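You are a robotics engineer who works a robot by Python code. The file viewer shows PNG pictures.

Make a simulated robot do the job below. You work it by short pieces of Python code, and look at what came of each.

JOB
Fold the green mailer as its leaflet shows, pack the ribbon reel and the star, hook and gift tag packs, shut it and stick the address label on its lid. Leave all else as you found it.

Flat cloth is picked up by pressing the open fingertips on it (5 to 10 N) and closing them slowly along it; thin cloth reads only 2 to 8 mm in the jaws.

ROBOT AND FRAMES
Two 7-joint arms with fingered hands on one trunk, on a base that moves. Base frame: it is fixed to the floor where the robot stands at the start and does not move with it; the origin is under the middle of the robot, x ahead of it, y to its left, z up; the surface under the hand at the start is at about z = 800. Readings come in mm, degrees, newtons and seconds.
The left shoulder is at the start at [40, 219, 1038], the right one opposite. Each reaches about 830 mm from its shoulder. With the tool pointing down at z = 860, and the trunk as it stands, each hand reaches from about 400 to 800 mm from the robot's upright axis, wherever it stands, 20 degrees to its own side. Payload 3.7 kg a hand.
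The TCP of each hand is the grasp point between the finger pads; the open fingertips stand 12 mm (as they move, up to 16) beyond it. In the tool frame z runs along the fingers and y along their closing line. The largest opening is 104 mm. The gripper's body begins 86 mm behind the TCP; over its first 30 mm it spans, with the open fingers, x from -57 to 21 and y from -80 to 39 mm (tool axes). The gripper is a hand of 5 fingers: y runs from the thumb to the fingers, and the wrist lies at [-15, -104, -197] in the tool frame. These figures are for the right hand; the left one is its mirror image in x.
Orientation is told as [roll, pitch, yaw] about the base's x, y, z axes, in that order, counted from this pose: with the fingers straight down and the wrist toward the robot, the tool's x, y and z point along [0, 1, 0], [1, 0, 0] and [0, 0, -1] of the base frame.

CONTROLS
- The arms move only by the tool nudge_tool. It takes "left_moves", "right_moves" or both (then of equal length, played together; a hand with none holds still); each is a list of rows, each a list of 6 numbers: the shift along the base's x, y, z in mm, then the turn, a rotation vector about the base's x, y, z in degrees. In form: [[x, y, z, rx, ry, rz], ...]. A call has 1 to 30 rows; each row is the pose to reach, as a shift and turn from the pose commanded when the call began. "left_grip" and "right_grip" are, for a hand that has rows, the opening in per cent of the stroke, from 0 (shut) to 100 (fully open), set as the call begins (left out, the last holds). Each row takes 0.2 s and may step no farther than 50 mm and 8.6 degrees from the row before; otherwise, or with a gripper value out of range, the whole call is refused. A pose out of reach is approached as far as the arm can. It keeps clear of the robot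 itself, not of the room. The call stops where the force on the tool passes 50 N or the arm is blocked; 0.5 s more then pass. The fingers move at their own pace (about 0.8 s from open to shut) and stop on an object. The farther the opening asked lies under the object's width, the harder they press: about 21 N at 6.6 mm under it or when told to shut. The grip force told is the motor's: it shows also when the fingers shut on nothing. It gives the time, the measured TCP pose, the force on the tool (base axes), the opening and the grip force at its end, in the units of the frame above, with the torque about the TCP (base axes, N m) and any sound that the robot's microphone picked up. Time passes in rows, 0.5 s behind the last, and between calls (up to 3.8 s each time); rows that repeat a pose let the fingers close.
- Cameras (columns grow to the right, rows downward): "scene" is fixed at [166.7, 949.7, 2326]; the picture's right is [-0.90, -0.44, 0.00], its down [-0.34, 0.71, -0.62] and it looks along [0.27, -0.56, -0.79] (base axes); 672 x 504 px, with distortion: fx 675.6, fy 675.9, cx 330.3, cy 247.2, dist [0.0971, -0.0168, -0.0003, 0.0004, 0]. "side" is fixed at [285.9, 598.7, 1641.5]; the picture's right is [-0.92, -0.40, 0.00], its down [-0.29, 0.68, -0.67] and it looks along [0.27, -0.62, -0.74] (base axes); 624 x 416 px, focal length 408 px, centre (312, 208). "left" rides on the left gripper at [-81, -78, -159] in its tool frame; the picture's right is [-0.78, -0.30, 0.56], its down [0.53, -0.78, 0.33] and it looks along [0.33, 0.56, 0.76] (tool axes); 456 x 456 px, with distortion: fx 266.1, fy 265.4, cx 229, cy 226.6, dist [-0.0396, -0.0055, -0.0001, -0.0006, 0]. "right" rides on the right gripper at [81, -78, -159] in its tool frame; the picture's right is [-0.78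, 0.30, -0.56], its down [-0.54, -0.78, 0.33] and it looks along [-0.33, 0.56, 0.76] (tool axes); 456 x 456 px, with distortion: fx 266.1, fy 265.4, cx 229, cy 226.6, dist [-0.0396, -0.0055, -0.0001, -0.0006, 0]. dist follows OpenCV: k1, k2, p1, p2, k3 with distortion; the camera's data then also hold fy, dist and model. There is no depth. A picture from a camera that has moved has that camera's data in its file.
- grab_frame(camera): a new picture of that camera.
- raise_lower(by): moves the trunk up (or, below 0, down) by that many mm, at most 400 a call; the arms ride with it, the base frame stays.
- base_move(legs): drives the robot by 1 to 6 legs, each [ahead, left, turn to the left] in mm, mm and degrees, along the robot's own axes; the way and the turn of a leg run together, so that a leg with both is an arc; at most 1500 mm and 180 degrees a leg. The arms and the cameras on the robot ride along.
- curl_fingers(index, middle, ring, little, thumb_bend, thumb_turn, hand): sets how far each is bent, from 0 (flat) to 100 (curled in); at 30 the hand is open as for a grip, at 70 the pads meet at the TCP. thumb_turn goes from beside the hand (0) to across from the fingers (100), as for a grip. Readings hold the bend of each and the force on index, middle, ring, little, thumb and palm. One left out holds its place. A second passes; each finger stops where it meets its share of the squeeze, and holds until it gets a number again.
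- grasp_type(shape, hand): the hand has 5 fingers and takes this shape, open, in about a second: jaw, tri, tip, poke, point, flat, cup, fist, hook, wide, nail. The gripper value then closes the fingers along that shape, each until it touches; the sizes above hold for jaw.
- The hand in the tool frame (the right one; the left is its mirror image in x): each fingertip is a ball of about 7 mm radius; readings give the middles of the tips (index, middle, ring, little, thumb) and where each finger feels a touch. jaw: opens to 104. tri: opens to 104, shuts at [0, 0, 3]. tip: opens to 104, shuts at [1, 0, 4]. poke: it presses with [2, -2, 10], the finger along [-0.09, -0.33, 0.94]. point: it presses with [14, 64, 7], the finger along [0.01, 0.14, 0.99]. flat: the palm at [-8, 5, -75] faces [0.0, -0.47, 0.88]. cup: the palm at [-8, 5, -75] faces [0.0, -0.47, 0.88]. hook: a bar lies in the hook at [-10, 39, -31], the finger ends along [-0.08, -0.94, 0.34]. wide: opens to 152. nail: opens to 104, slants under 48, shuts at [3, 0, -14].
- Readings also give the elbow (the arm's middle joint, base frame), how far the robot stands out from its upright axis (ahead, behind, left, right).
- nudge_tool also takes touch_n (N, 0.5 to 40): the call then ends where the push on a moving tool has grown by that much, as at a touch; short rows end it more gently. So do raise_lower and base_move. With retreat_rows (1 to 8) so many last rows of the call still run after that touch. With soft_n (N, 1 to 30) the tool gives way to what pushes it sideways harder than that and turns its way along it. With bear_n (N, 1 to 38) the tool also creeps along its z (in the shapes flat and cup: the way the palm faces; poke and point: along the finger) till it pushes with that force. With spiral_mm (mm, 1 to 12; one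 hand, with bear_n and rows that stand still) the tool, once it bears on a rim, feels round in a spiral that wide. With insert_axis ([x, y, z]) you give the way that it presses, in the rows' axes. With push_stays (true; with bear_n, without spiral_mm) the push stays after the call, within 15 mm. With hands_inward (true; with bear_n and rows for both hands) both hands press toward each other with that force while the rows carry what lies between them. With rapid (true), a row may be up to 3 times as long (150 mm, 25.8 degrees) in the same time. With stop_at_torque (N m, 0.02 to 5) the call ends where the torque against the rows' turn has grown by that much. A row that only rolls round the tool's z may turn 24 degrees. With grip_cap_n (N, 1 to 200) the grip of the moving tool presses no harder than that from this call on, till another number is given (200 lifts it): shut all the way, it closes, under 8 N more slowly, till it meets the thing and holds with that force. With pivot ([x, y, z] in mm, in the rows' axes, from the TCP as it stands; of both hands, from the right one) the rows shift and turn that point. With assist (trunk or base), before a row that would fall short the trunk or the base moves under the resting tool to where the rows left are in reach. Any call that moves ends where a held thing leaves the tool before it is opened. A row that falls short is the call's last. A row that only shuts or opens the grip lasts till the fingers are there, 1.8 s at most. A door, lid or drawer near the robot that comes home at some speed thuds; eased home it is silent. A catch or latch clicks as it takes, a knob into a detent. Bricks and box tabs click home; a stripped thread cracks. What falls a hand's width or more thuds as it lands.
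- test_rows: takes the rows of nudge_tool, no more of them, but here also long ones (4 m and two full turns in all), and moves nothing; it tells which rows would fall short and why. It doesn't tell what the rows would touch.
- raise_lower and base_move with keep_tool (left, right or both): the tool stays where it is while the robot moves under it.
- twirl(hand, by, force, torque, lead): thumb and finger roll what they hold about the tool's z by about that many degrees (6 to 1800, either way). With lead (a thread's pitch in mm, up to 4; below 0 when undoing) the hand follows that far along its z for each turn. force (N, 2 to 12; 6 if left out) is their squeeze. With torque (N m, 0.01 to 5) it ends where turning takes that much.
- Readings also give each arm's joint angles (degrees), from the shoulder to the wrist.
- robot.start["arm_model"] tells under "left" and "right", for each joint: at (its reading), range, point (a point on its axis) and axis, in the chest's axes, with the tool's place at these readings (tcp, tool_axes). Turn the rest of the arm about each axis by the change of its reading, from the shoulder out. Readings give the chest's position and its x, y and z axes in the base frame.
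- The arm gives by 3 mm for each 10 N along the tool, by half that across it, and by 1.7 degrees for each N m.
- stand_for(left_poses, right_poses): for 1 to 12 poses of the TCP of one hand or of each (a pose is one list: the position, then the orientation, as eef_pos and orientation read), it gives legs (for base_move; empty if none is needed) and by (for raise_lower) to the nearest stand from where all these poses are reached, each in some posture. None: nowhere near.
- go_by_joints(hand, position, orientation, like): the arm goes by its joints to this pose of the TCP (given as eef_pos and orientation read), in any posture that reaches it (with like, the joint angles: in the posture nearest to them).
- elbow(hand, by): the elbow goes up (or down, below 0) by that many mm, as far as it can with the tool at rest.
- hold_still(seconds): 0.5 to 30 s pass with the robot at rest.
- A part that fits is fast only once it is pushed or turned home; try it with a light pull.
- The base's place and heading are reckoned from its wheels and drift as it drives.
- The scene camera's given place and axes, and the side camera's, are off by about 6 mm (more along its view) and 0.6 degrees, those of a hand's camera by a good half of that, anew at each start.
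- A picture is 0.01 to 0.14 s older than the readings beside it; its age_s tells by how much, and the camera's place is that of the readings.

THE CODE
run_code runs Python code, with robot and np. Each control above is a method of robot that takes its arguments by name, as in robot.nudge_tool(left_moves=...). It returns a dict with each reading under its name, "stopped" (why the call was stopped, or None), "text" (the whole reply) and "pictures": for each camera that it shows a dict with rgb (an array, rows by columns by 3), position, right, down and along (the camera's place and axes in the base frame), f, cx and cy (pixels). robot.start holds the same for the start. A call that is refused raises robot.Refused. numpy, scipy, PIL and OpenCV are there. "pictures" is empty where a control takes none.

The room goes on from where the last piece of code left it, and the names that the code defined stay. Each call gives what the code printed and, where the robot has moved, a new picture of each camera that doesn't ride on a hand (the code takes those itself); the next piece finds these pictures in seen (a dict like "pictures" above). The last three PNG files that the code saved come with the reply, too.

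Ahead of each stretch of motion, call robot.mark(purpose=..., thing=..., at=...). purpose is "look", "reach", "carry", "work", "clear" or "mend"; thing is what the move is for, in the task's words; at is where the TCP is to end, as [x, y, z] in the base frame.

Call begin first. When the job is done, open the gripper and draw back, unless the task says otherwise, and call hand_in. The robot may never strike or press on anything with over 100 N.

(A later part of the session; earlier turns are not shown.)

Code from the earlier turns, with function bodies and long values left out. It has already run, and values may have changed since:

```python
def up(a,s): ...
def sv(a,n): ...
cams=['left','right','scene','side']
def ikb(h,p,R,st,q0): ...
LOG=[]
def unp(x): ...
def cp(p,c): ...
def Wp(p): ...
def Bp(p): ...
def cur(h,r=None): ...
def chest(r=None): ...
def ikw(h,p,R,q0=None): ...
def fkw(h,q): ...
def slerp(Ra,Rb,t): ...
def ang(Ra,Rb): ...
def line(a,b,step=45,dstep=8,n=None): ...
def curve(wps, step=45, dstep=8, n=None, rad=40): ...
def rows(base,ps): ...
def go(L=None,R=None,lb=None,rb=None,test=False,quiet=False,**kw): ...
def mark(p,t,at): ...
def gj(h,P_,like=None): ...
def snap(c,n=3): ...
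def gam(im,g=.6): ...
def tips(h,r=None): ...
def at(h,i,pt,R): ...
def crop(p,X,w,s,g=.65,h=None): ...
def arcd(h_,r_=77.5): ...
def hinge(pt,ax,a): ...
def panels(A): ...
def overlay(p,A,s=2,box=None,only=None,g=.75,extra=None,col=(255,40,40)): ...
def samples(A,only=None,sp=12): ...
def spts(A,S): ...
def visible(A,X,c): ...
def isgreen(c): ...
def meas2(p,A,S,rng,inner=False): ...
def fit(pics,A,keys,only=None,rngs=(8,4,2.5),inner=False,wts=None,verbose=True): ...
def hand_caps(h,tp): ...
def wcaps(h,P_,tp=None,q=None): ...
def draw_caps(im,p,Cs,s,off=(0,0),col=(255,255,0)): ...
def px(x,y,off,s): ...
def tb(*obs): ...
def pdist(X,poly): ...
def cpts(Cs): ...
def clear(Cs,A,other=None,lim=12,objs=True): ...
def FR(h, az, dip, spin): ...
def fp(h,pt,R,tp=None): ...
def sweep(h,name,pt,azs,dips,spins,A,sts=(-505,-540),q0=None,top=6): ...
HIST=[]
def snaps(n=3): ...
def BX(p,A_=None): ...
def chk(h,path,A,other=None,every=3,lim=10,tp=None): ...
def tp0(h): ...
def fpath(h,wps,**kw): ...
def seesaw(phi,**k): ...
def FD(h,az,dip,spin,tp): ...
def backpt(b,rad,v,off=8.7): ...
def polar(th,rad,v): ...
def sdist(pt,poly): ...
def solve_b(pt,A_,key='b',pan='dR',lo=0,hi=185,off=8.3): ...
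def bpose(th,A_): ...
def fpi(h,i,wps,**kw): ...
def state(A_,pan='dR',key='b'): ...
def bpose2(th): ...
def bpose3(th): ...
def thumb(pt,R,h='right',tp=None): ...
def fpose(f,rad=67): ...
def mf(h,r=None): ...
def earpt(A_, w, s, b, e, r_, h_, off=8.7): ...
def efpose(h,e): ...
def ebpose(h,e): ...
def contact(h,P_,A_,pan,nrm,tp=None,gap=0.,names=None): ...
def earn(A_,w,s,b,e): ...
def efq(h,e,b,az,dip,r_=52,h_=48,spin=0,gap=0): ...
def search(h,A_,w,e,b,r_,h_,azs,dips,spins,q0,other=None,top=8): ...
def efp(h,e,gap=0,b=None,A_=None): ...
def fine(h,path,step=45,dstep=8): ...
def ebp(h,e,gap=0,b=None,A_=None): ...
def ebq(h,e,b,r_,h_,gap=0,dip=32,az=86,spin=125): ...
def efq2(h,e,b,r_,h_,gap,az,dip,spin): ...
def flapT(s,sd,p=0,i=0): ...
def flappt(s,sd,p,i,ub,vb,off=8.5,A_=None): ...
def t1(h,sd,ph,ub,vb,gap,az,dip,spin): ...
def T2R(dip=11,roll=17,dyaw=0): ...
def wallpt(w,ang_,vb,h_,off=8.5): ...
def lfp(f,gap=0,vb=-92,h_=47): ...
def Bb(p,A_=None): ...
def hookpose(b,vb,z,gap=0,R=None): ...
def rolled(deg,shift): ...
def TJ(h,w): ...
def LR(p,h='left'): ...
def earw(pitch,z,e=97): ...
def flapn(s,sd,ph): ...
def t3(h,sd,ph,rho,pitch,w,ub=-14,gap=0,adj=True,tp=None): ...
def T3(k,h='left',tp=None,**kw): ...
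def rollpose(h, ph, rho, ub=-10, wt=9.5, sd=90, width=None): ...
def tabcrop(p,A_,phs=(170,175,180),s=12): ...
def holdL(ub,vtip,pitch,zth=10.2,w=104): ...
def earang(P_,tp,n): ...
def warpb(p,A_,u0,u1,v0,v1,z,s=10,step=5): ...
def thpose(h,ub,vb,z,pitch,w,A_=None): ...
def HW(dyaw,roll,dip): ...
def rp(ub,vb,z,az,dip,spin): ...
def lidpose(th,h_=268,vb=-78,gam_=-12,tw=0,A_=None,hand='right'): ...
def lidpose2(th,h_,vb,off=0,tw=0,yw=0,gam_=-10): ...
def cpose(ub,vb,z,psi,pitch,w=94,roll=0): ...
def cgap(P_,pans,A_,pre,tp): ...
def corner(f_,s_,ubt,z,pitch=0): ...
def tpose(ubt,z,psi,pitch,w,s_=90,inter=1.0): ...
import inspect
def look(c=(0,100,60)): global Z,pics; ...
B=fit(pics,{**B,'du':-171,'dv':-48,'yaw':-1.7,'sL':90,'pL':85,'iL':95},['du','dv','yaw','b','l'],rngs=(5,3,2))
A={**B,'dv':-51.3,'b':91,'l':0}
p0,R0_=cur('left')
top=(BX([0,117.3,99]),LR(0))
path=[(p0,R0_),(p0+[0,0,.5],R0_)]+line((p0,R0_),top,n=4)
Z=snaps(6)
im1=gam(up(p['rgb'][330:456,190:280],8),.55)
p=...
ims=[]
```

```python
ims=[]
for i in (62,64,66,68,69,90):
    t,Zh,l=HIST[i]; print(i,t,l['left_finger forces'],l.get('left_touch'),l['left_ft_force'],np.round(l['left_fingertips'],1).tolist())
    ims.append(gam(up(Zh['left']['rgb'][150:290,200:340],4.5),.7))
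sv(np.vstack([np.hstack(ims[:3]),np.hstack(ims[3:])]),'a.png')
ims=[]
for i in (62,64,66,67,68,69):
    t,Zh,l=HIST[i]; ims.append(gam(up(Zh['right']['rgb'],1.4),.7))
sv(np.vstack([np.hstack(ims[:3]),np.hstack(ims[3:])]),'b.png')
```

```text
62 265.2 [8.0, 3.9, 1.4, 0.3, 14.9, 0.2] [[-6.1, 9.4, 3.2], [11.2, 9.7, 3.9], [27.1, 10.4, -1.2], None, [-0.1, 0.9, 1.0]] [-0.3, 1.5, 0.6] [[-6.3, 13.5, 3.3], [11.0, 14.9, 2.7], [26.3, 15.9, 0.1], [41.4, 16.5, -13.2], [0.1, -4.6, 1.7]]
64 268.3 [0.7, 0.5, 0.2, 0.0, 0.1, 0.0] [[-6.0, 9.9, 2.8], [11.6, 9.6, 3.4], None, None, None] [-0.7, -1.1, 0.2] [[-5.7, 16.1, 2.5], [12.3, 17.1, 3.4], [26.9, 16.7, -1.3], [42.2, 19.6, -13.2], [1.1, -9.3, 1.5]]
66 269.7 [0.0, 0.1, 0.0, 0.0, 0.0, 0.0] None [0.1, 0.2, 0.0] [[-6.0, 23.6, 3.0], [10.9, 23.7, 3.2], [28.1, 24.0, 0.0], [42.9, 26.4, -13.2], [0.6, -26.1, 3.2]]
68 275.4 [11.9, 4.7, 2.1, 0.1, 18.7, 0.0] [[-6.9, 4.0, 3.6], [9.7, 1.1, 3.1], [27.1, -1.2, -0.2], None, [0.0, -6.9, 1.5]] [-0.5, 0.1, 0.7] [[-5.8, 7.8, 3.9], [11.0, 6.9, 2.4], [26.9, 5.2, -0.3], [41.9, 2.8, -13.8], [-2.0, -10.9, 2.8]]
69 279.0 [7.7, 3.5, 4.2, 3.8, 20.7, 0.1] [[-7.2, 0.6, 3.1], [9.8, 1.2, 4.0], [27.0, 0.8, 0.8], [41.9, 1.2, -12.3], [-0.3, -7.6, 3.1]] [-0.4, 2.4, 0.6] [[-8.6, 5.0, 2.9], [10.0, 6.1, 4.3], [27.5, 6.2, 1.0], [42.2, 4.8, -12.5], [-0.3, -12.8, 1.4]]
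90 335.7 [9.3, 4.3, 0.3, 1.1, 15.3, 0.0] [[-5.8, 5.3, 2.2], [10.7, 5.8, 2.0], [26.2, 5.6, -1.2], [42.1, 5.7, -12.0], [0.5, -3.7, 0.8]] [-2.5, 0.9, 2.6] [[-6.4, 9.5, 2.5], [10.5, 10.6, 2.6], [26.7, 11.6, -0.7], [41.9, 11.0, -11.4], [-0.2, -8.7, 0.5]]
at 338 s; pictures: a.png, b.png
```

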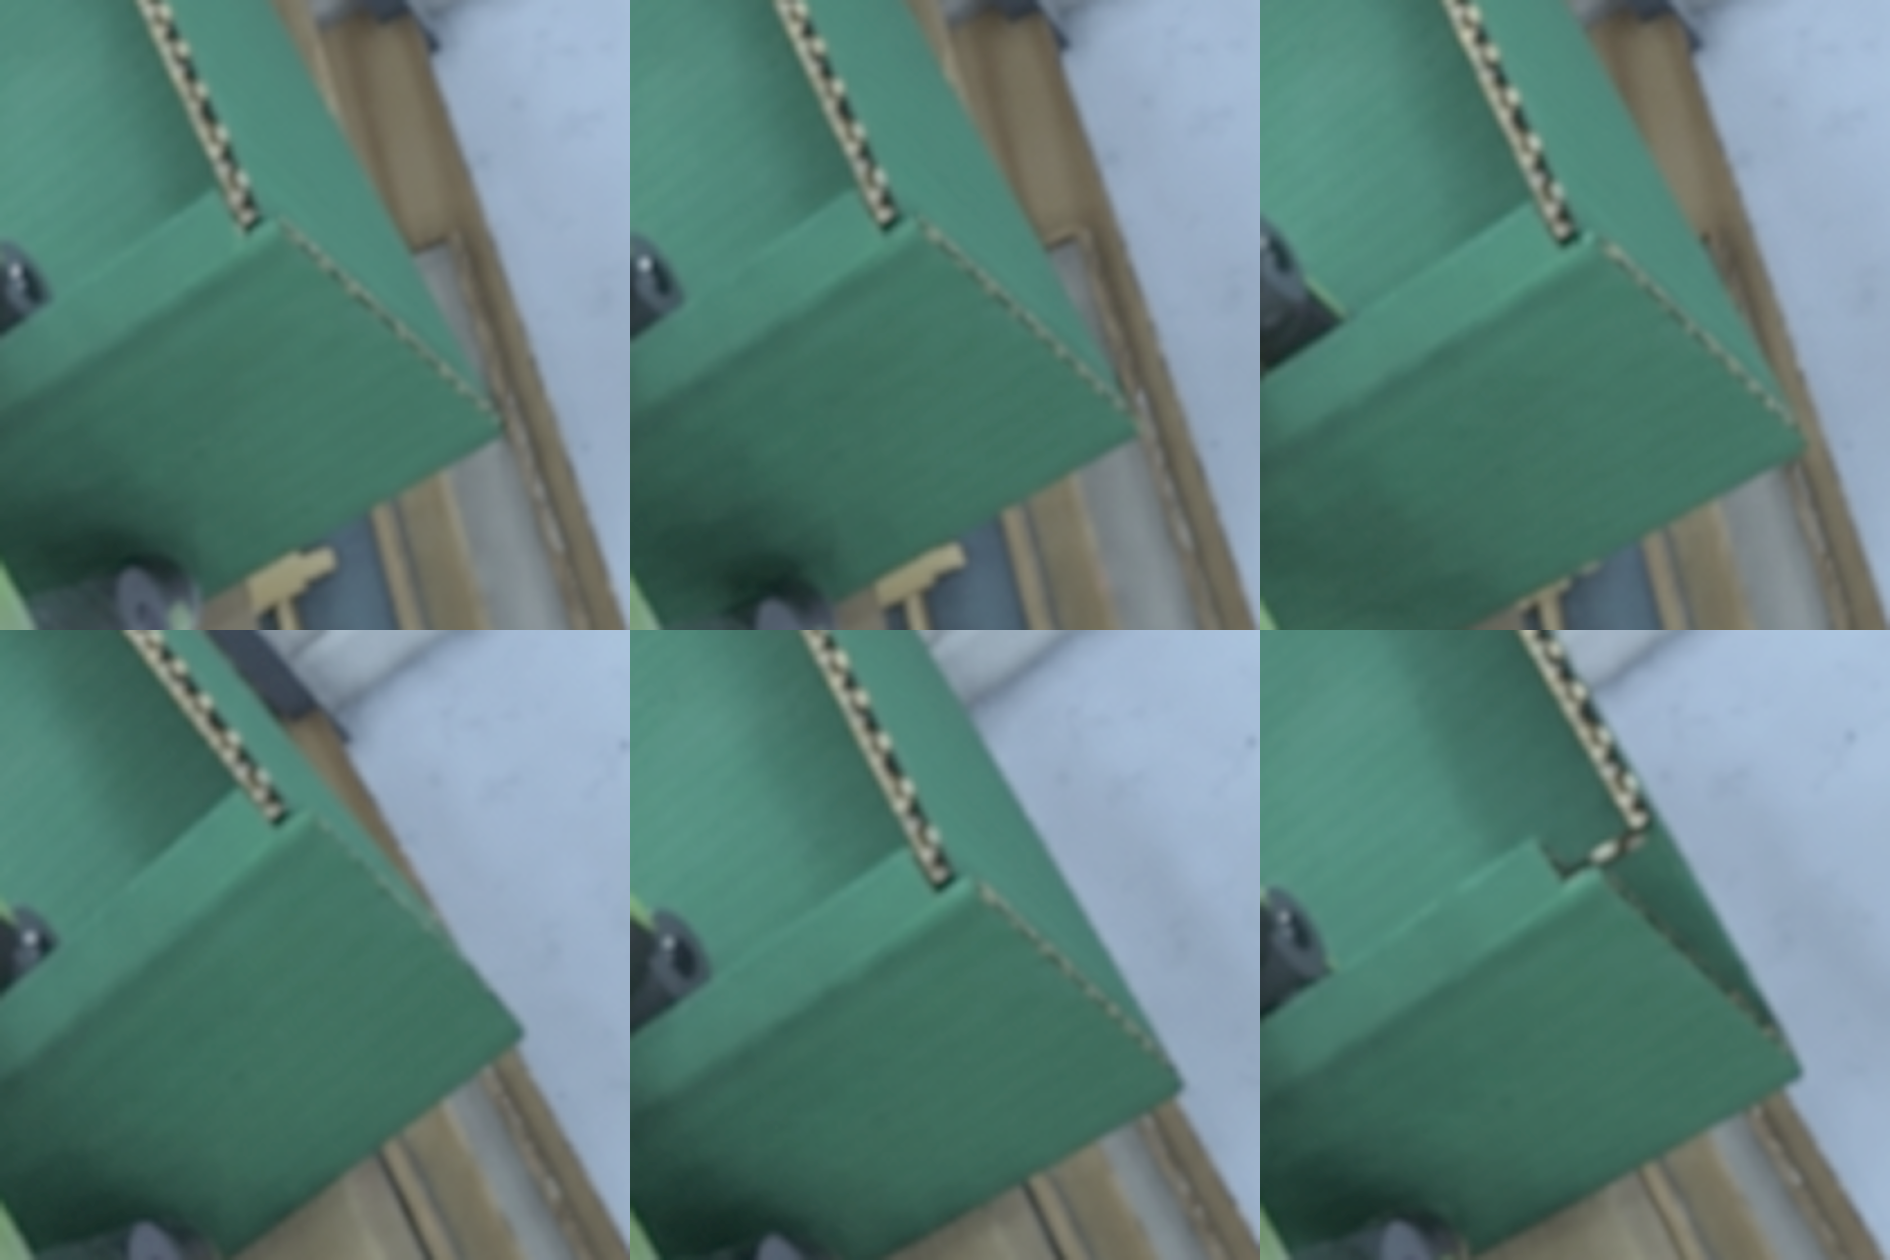

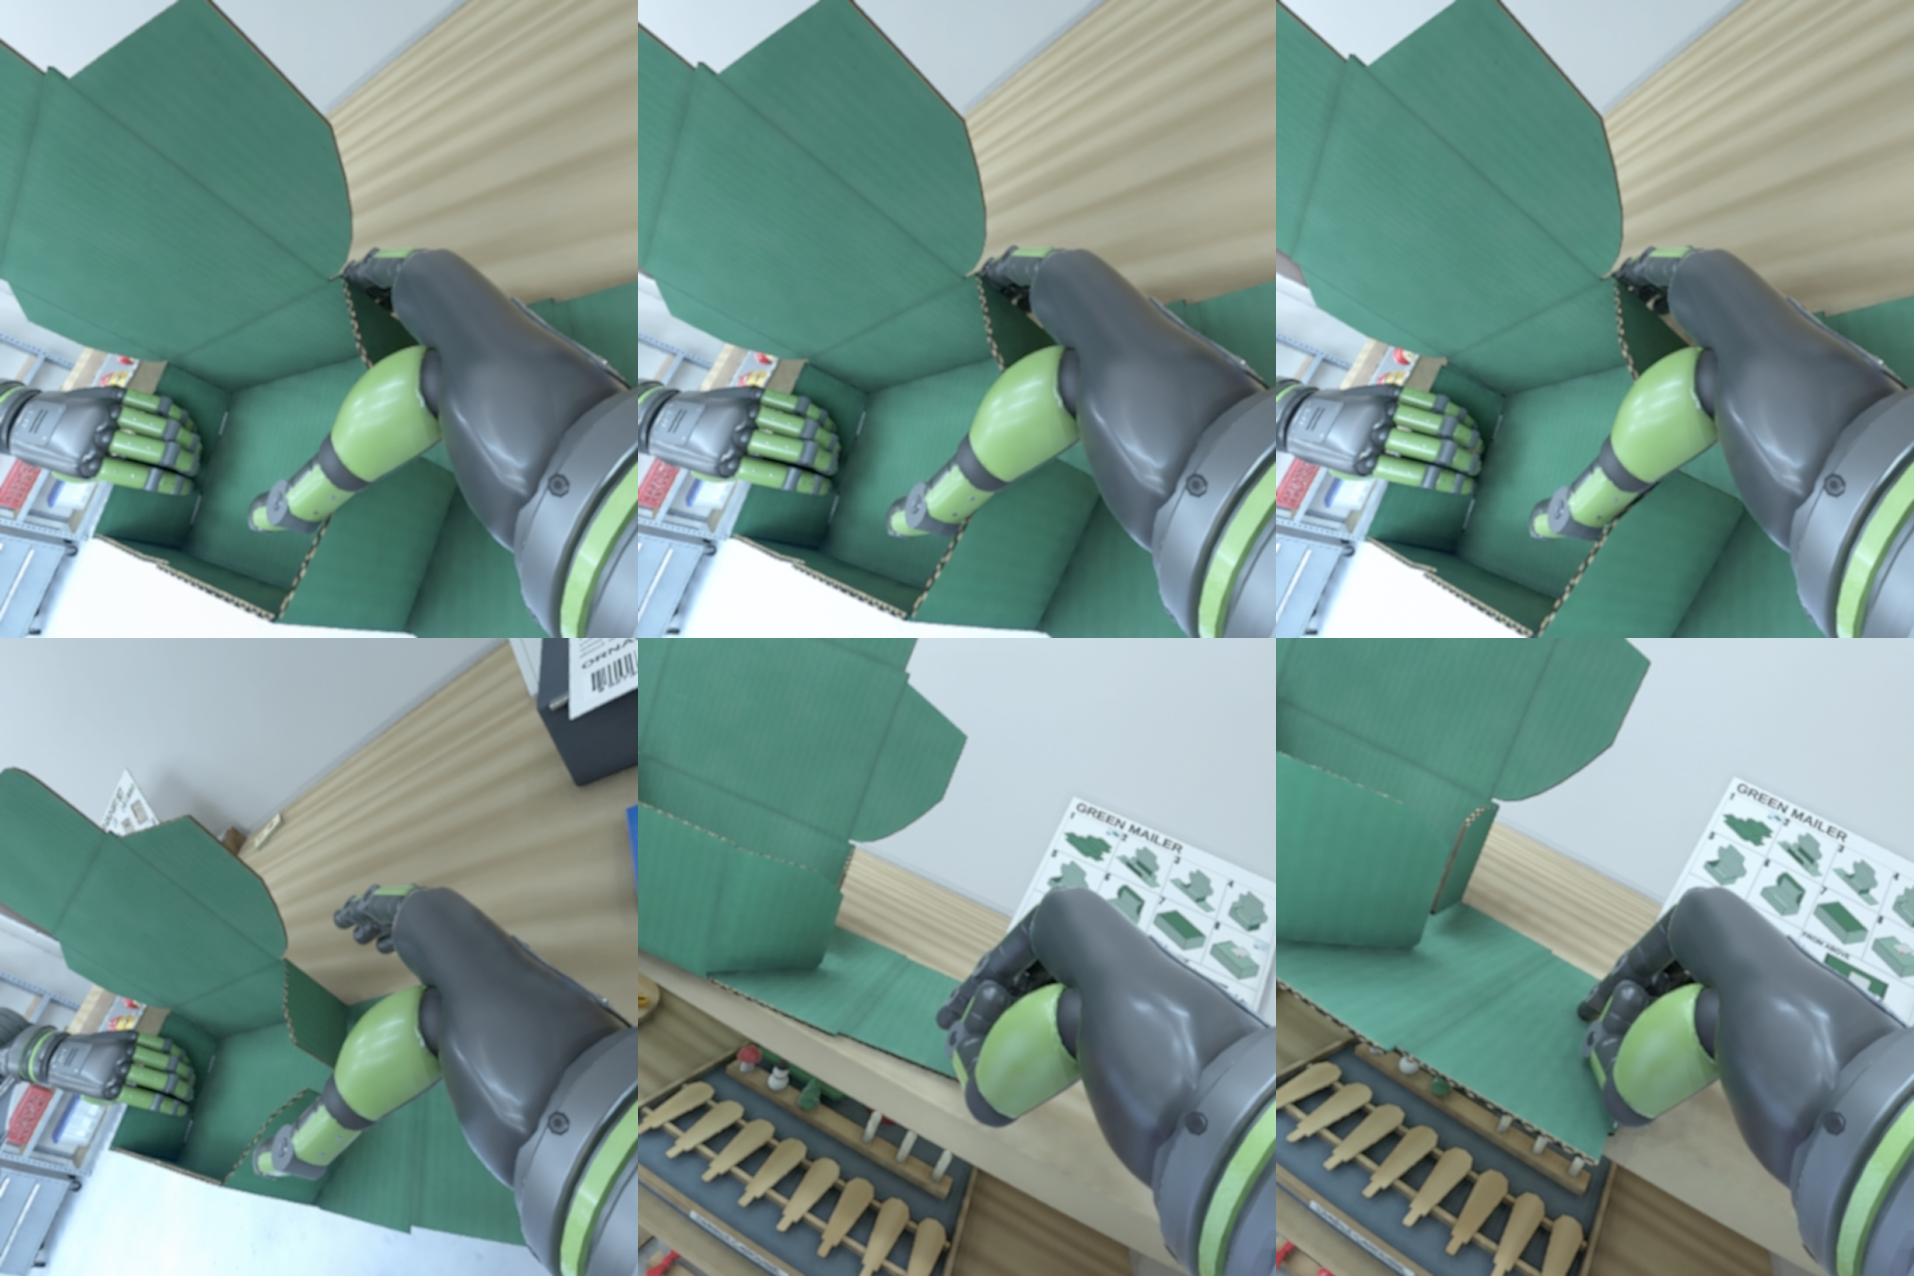

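```python
pl=snap('left',12)
a=gam(up(pl['rgb'][185:240,240:310],13),.8)
pr_=snap('right',12)
b=gam(up(pr_['rgb'][345:400,195:265],13),.55)
sv(np.hstack([a,b]),'a.png')
for i in (10,15,20,25): print(i,HIST[i][0])
```

```text
10 62.8
15 79.4
20 94.2
25 126.2
at 338 s; pictures: a.png
```

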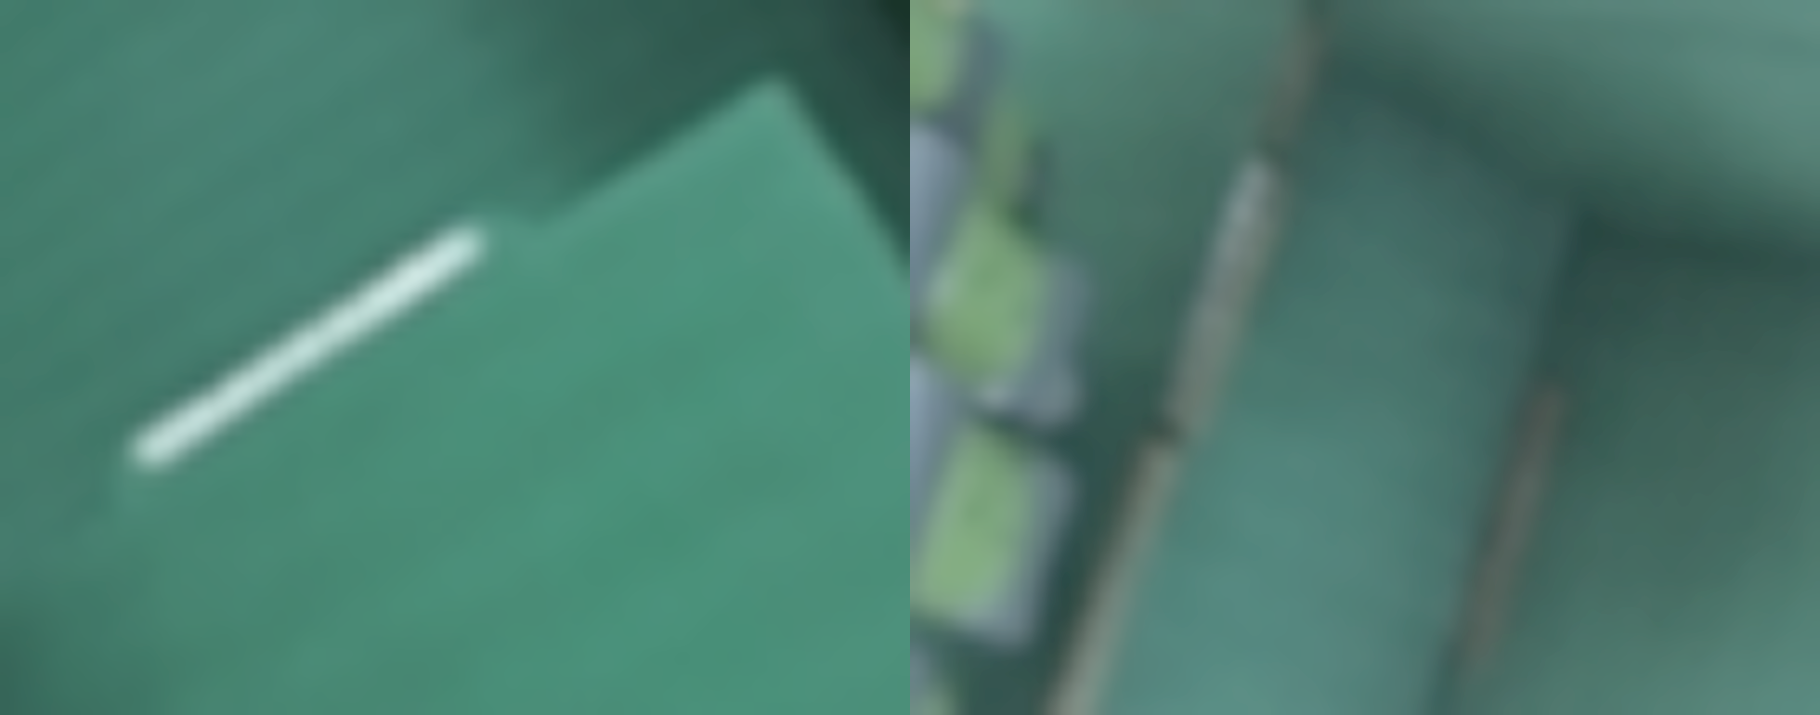

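```python
ims=[]
for i in (60,62,63,64,66):
    t,Zh,l=HIST[i]; ims.append(gam(up(Zh['right']['rgb'][255:405,105:175],5.4),.5))
sv(np.hstack(ims),'a.png')
ims=[]
for i in (62,66,69,70):
    t,Zh,l=HIST[i]; ims.append(crop(Zh['side'],[-200,50,50],110,4.3))
sv(np.hstack(ims),'b.png')
g=robot.grab_frame(camera='left'); print({k:v for k,v in g.items() if k!='pictures'})
for l in LOG:
    if 263<l['t']<283: print(l['t'],cur('left',l)[0].round(1),l['left_gripper_width'],l['left_finger forces'],l['right_finger forces'],l['stopped'])
```

```text
{'stopped': None, 'text': 'taken', 'taken': ''}
263.4 [-213.    47.8   29.6] 21.4 [0.7, 0.4, 0.0, 0.8, 0.0, 0.0] [0.8, 0.0, 0.1, 0.5, 3.0, 0.0] None
265.2 [-214.6   54.1   27.8] 13.2 [8.0, 3.9, 1.4, 0.3, 14.9, 0.2] [0.6, 0.1, 0.1, 0.4, 2.8, 0.1] None
266.2 [-214.3   53.2   26.8] 13.2 [8.9, 4.6, 1.9, 0.4, 15.5, 0.0] [0.8, 0.1, 0.0, 0.2, 2.7, 0.0] None
268.3 [-214.6   56.5   26.5] 18.2 [0.7, 0.5, 0.2, 0.0, 0.1, 0.0] [0.1, 0.0, 0.0, 0.0, 2.7, 0.0] None
269.7 [-214.7   54.3   26. ] 33.3 [0.0, 0.1, 0.0, 0.0, 0.0, 0.0] [0.1, 0.0, 0.1, 0.0, 0.0, 0.0] stopped in row 3 (right hand): the held thing left the tool; the commanded pose is now the measured one
271.0 [-214.9   53.9   26.2] 4.9 [0.9, 0.3, 1.0, 0.0, 1.9, 0.0] [0.0, 0.0, 0.0, 0.0, 0.0, 0.1] None
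272.6 [-214.8   54.2   25.6] 3.7 [10.9, 5.1, 2.0, 0.3, 18.1, 0.1] [0.0, 0.0, 0.0, 0.0, 0.0, 0.0] None
275.4 [-184.2   56.4   26.4] 3.5 [11.9, 4.7, 2.1, 0.1, 18.7, 0.0] [0.1, 0.0, 0.0, 0.0, 0.1, 0.0] None
276.5 [-183.9   56.4   26.3] 3.8 [11.7, 4.7, 2.0, 0.1, 18.6, 0.0] [0.0, 0.1, 0.1, 0.1, 0.0, 0.0] None
279.0 [-184.9   58.1   27.8] 3.6 [7.7, 3.5, 4.2, 3.8, 20.7, 0.1] [12.1, 0.0, 0.0, 0.1, 0.0, 0.1] None
281.8 [-194.2 -192.6   39.6] 69.5 [0.0, 0.0, 0.0, 0.0, 0.0, 0.0] [8.7, 0.0, 0.0, 0.1, 0.0, 0.0] None
at 338 s; pictures: a.png, b.png
```

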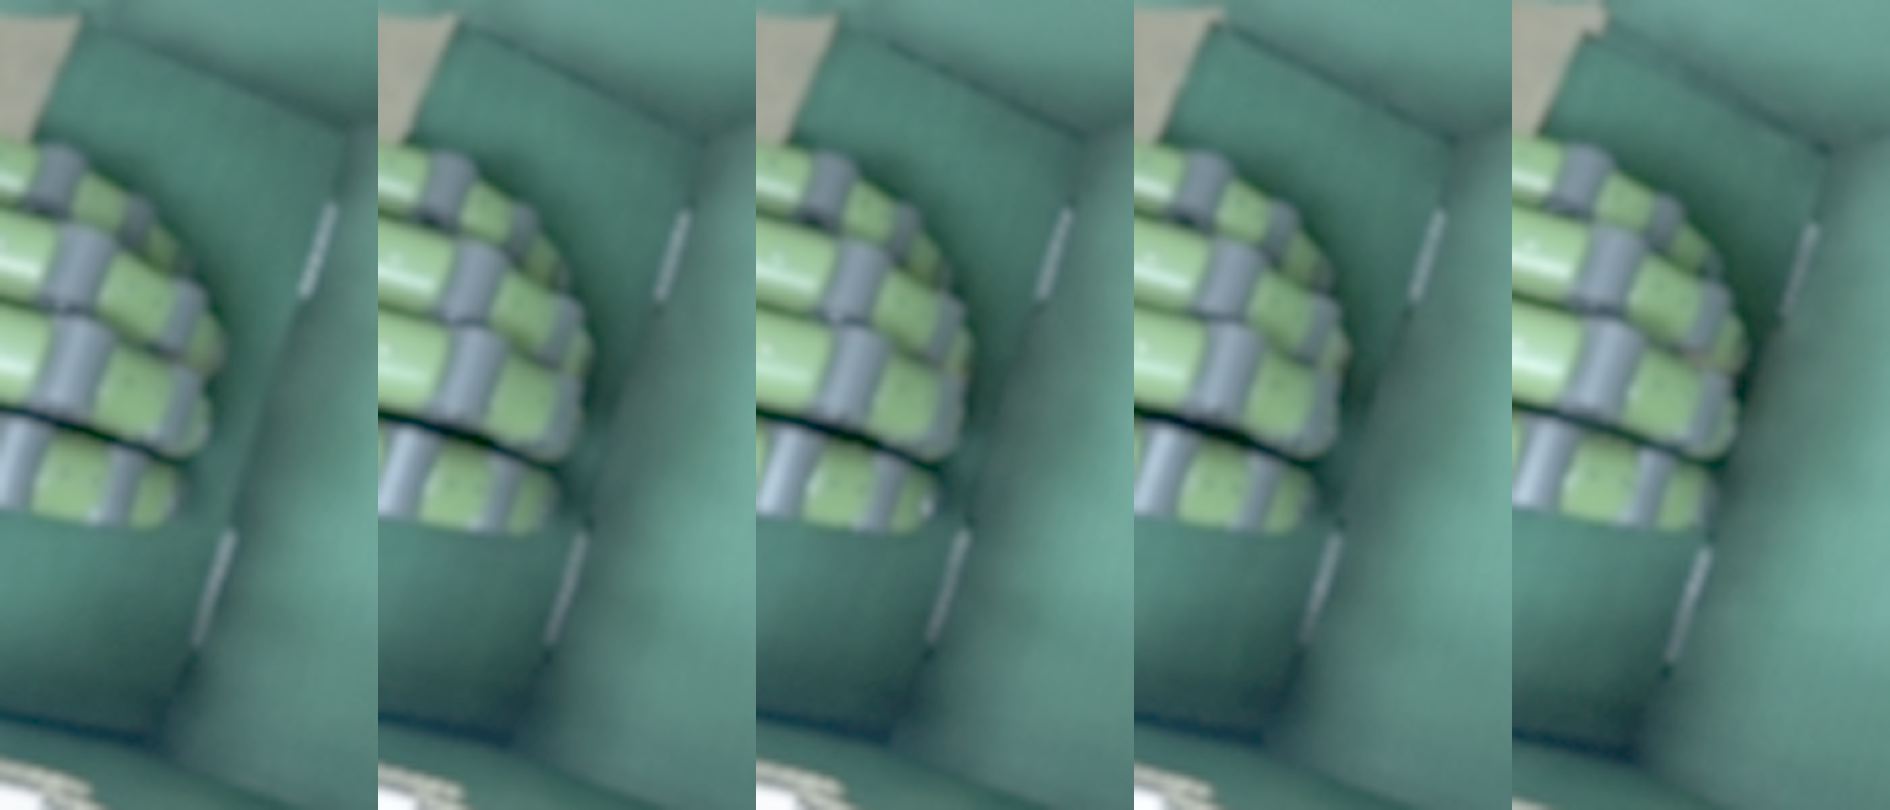

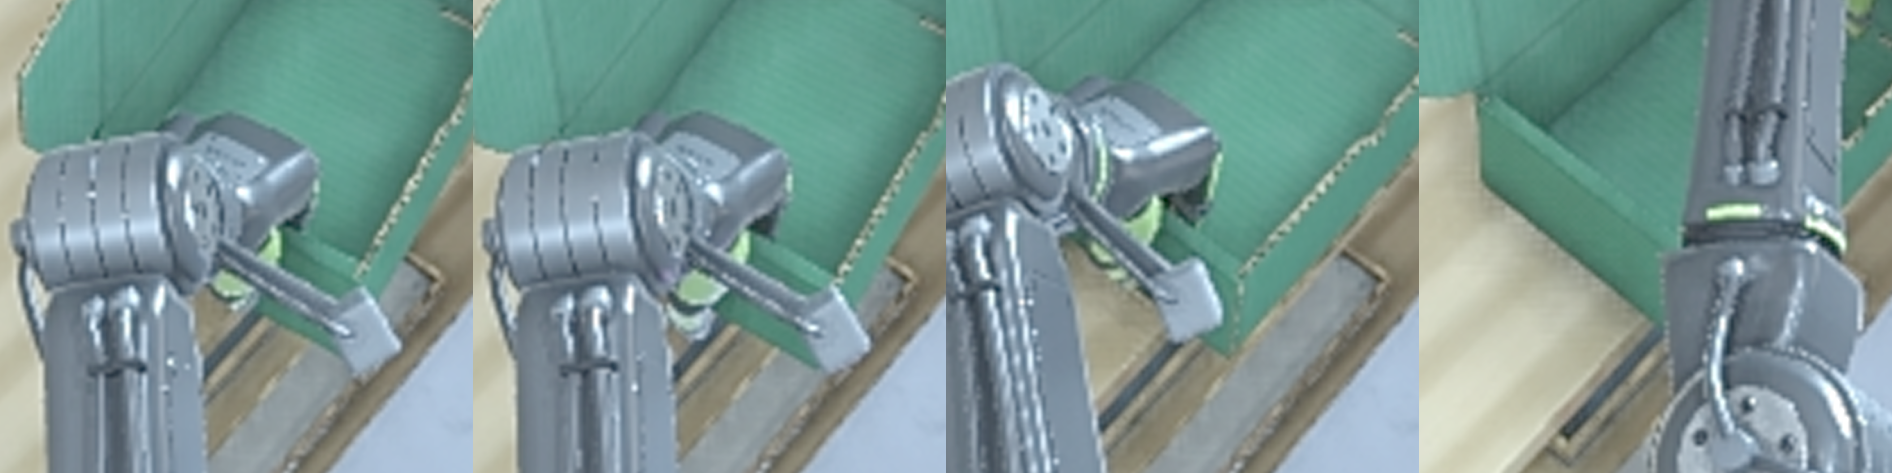

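```python
ims=[]
for i in (69,70,71,72,73,74):
    t,Zh,l=HIST[i]; ims.append(crop(Zh['side'],[-170,-20,70],190,3.3))
sv(np.vstack([np.hstack(ims[:3]),np.hstack(ims[3:])]),'a.png')
ims=[]
for i in (69,70,71,72,73,74):
    t,Zh,l=HIST[i]; ims.append(crop(Zh['scene'],[-170,-20,70],190,3.3))
sv(np.vstack([np.hstack(ims[:3]),np.hstack(ims[3:])]),'b.png')
for l in LOG:
    if 278<l['t']<298: print(l['t'],cur('left',l)[0].round(1),l['left_ft_force'],cur('right',l)[0].round(1),l['right_ft_force'],l['stopped'])
```

```text
279.0 [-184.9   58.1   27.8] [-0.4, 2.4, 0.6] [-163.1 -310.3    5.9] [5.5, -2.3, 12.8] None
281.8 [-194.2 -192.6   39.6] [-0.6, -0.5, -0.6] [-167.8 -309.    11. ] [1.7, 1.9, 9.7] None
285.5 [-190.9 -116.3   24.6] [0.7, -1.0, 1.9] [-167.  -310.1    9.5] [1.5, 2.1, 8.2] None
286.9 [-189.9 -118.9   19.4] [-0.6, -0.6, 9.4] [-167.9 -310.6   10.8] [1.1, 0.5, 8.1] None
290.7 [-189.9 -117.6   18.1] [-0.5, -0.5, 8.5] [-280.4 -313.1  -24.5] [-0.6, 0.1, -0.4] None
293.4 [-190.6 -116.5   17.9] [0.3, 0.8, 8.7] [-220.9 -186.2  140.3] [-0.7, -0.6, -1.0] None
297.0 [-178.5  112.6   92.4] [0.8, 1.0, 1.3] [-192.4 -241.4   66.3] [0.2, -1.0, 0.5] None
at 338 s; pictures: a.png, b.png
```

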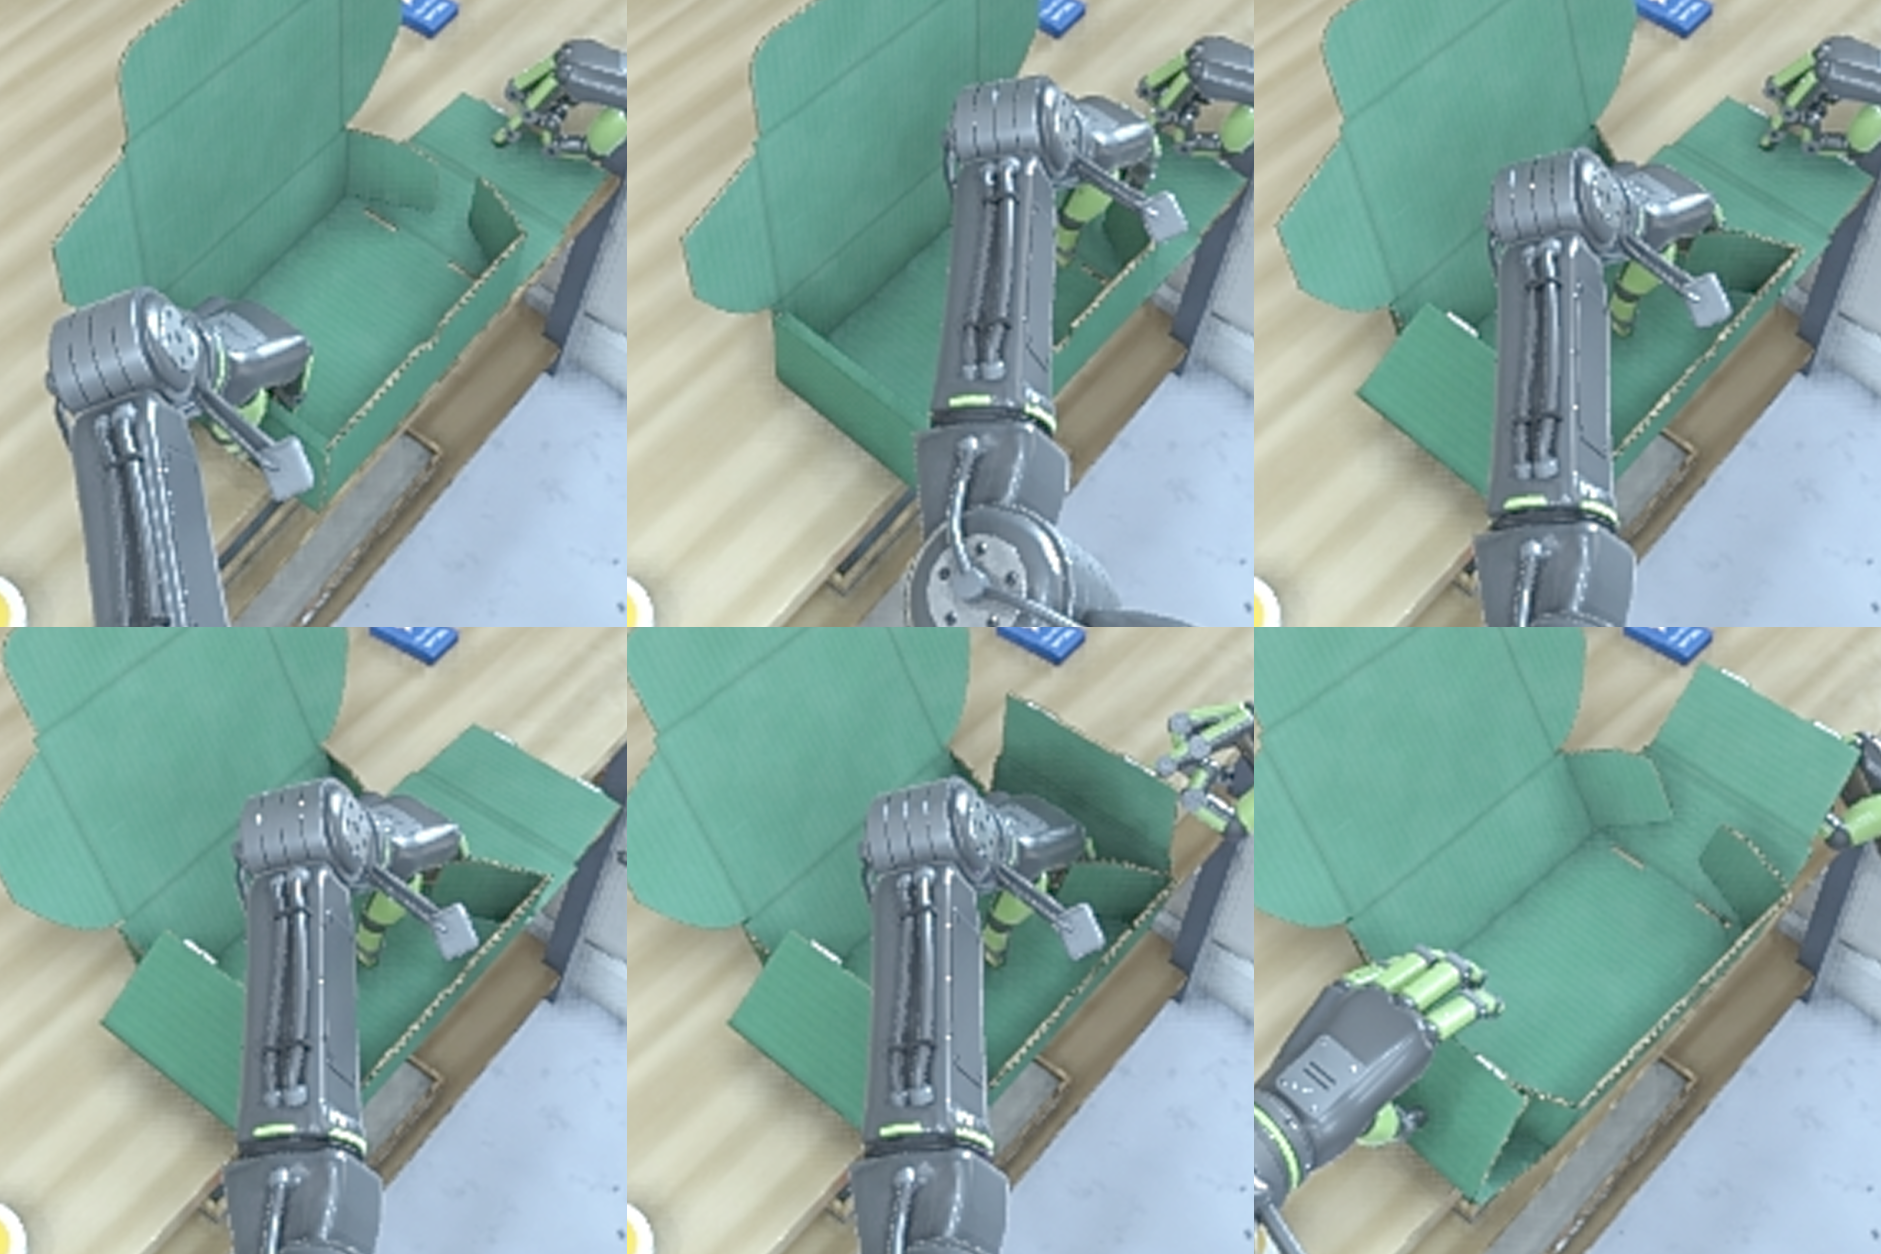

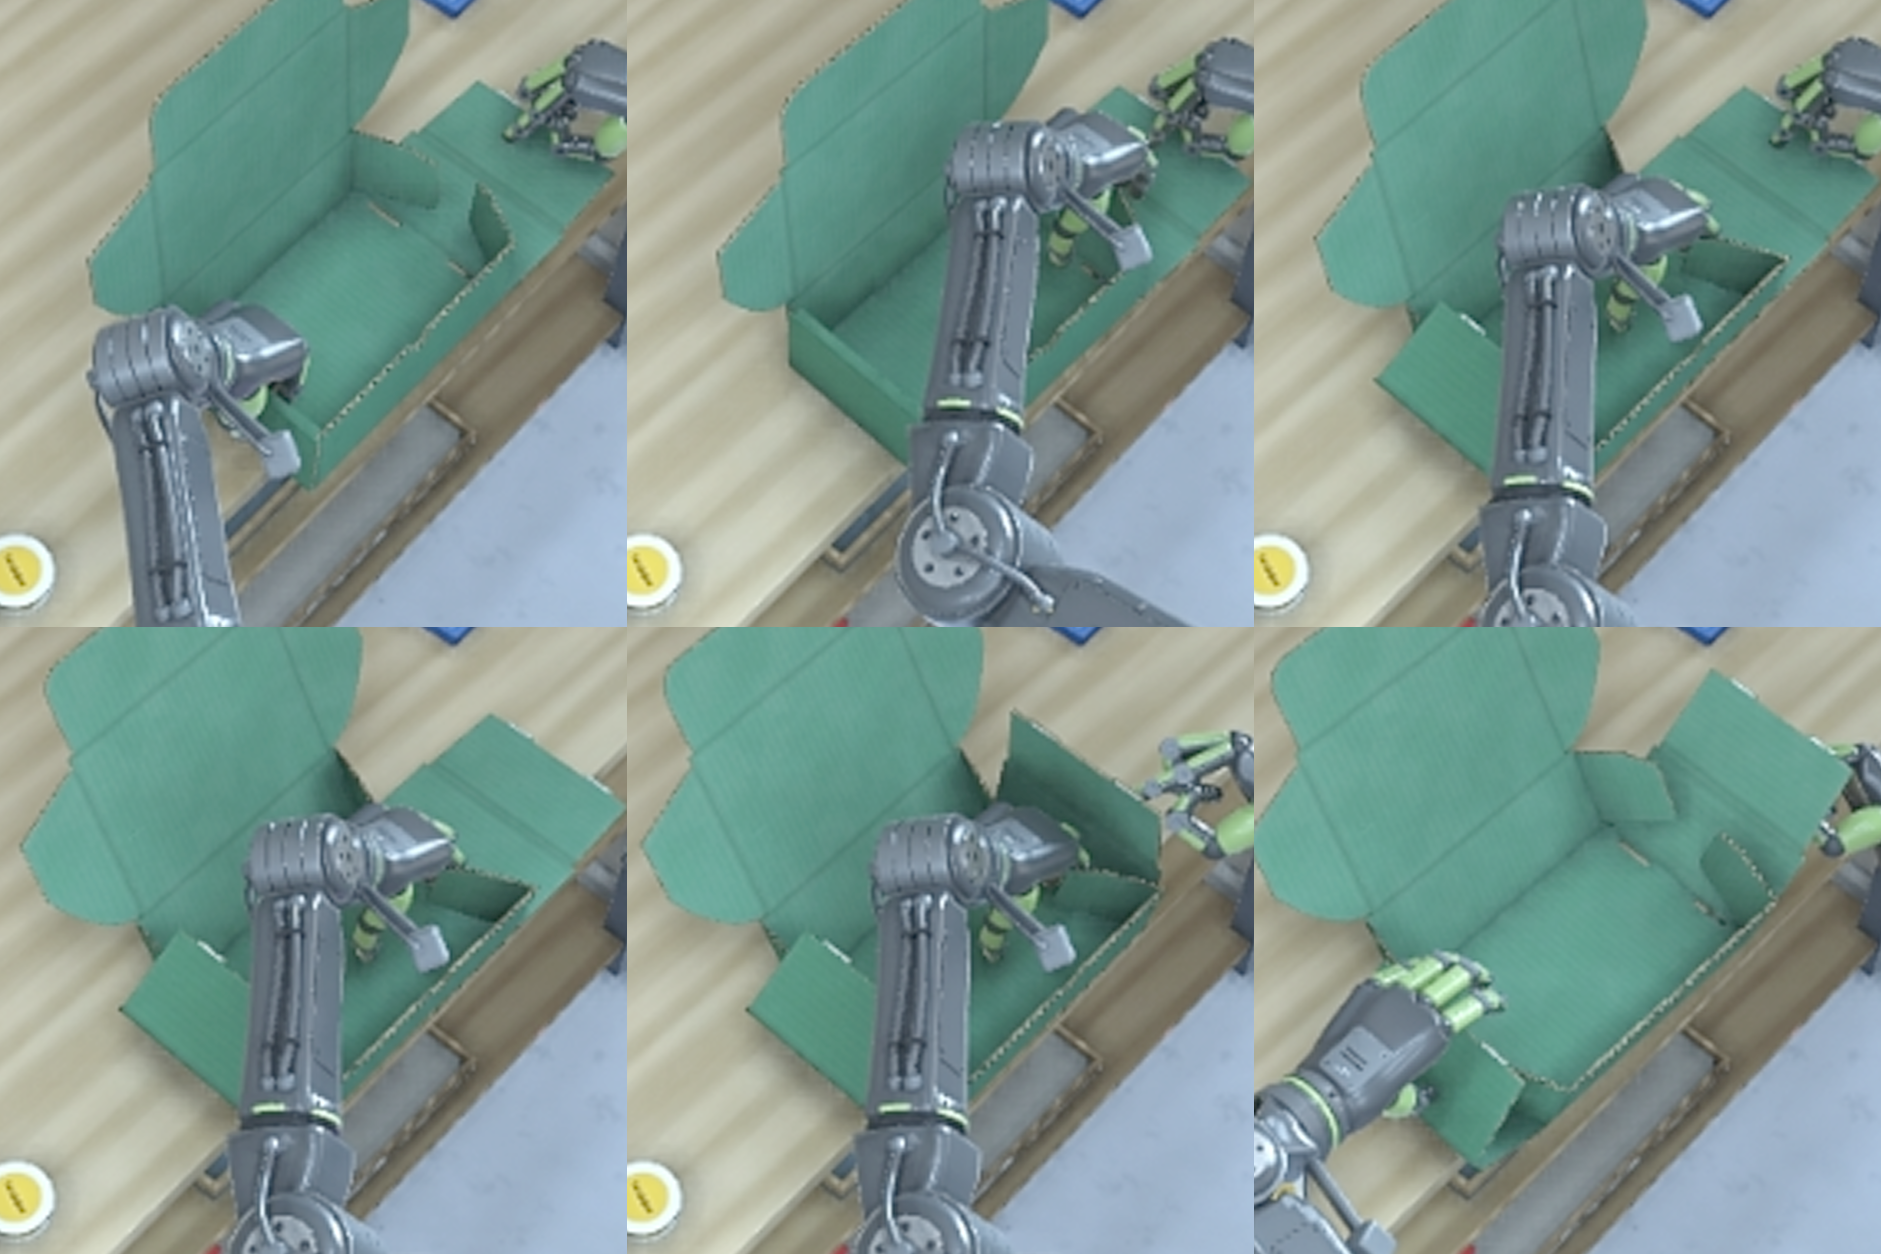

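```python
Z=snaps(4); pics=[Z[k] for k in cams]
B=fit(pics,{**B,'f':85,'b':91,'l':0,'sL':58,'pL':50,'iL':55},['du','dv','yaw','b','l'],only=['base','b','l','t','dL','dR','f','sR','iR'],rngs=(4,3,2))
for s0 in (52,60):
    C=fit(pics,{**B,'sL':s0},['f','sL','pL','iL'],only=['f','sL','iL'],rngs=(8,5,3,2))
sv(np.hstack([overlay(Z['left'],C,3,(110,130,390,410),only=['f','sL','pL','iL','base','efL']),overlay(Z['side'],C,840/130,(290,200,420,330),only=['f','sL','pL','iL','base','efL','b'])]),'c.png')
print(np.array([Bb(t,B) for t in tips('left')]).round(1).tolist())
for l in LOG:
    if 315<l['t']<327: print(l['t'],cur('left',l)[0].round(1),l['left_orientation'],l['left_gripper_width'],l['left_finger forces'])
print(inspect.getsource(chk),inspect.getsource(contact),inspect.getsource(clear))
```

```text
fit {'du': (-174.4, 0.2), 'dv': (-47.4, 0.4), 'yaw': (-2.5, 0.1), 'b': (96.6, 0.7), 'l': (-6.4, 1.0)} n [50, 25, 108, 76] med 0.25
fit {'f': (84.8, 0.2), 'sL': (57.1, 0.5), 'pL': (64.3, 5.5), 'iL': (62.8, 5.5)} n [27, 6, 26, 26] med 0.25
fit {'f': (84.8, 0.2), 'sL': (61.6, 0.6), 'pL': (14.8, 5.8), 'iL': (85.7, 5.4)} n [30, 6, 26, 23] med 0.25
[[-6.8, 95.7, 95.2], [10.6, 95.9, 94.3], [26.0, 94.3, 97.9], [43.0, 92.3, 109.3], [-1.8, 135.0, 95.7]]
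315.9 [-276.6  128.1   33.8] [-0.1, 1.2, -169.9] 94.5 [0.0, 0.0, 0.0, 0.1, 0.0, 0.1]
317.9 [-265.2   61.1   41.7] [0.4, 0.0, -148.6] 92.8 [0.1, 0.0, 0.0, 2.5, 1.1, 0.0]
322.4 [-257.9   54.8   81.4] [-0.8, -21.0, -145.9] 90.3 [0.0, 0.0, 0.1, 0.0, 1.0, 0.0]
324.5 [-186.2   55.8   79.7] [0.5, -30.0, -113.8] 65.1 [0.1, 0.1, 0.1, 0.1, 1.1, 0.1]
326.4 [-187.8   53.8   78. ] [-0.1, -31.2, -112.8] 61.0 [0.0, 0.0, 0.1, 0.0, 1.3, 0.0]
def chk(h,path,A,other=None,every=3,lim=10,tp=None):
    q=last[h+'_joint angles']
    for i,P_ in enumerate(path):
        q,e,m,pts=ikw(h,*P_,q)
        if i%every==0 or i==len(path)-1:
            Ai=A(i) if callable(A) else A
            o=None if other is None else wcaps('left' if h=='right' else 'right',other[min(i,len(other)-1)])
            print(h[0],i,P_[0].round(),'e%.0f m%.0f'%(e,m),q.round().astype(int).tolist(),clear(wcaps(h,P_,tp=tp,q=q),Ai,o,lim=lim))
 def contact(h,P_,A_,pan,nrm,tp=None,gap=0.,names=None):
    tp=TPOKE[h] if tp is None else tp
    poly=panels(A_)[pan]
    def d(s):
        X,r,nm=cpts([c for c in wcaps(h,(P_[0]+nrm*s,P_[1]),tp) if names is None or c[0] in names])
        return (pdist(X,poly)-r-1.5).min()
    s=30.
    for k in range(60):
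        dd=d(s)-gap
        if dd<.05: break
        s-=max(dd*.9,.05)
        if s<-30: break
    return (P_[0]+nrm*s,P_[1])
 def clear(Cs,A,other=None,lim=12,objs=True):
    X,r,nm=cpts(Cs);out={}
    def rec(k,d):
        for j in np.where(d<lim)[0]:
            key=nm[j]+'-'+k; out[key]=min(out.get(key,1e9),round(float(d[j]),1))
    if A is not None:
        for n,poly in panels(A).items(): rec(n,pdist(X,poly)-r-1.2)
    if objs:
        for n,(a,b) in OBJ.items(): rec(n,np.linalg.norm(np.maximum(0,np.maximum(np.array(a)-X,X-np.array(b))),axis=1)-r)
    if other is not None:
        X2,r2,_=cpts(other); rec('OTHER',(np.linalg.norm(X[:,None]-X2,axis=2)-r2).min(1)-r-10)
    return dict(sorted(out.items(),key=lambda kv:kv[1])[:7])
at 338 s; pictures: c.png
```

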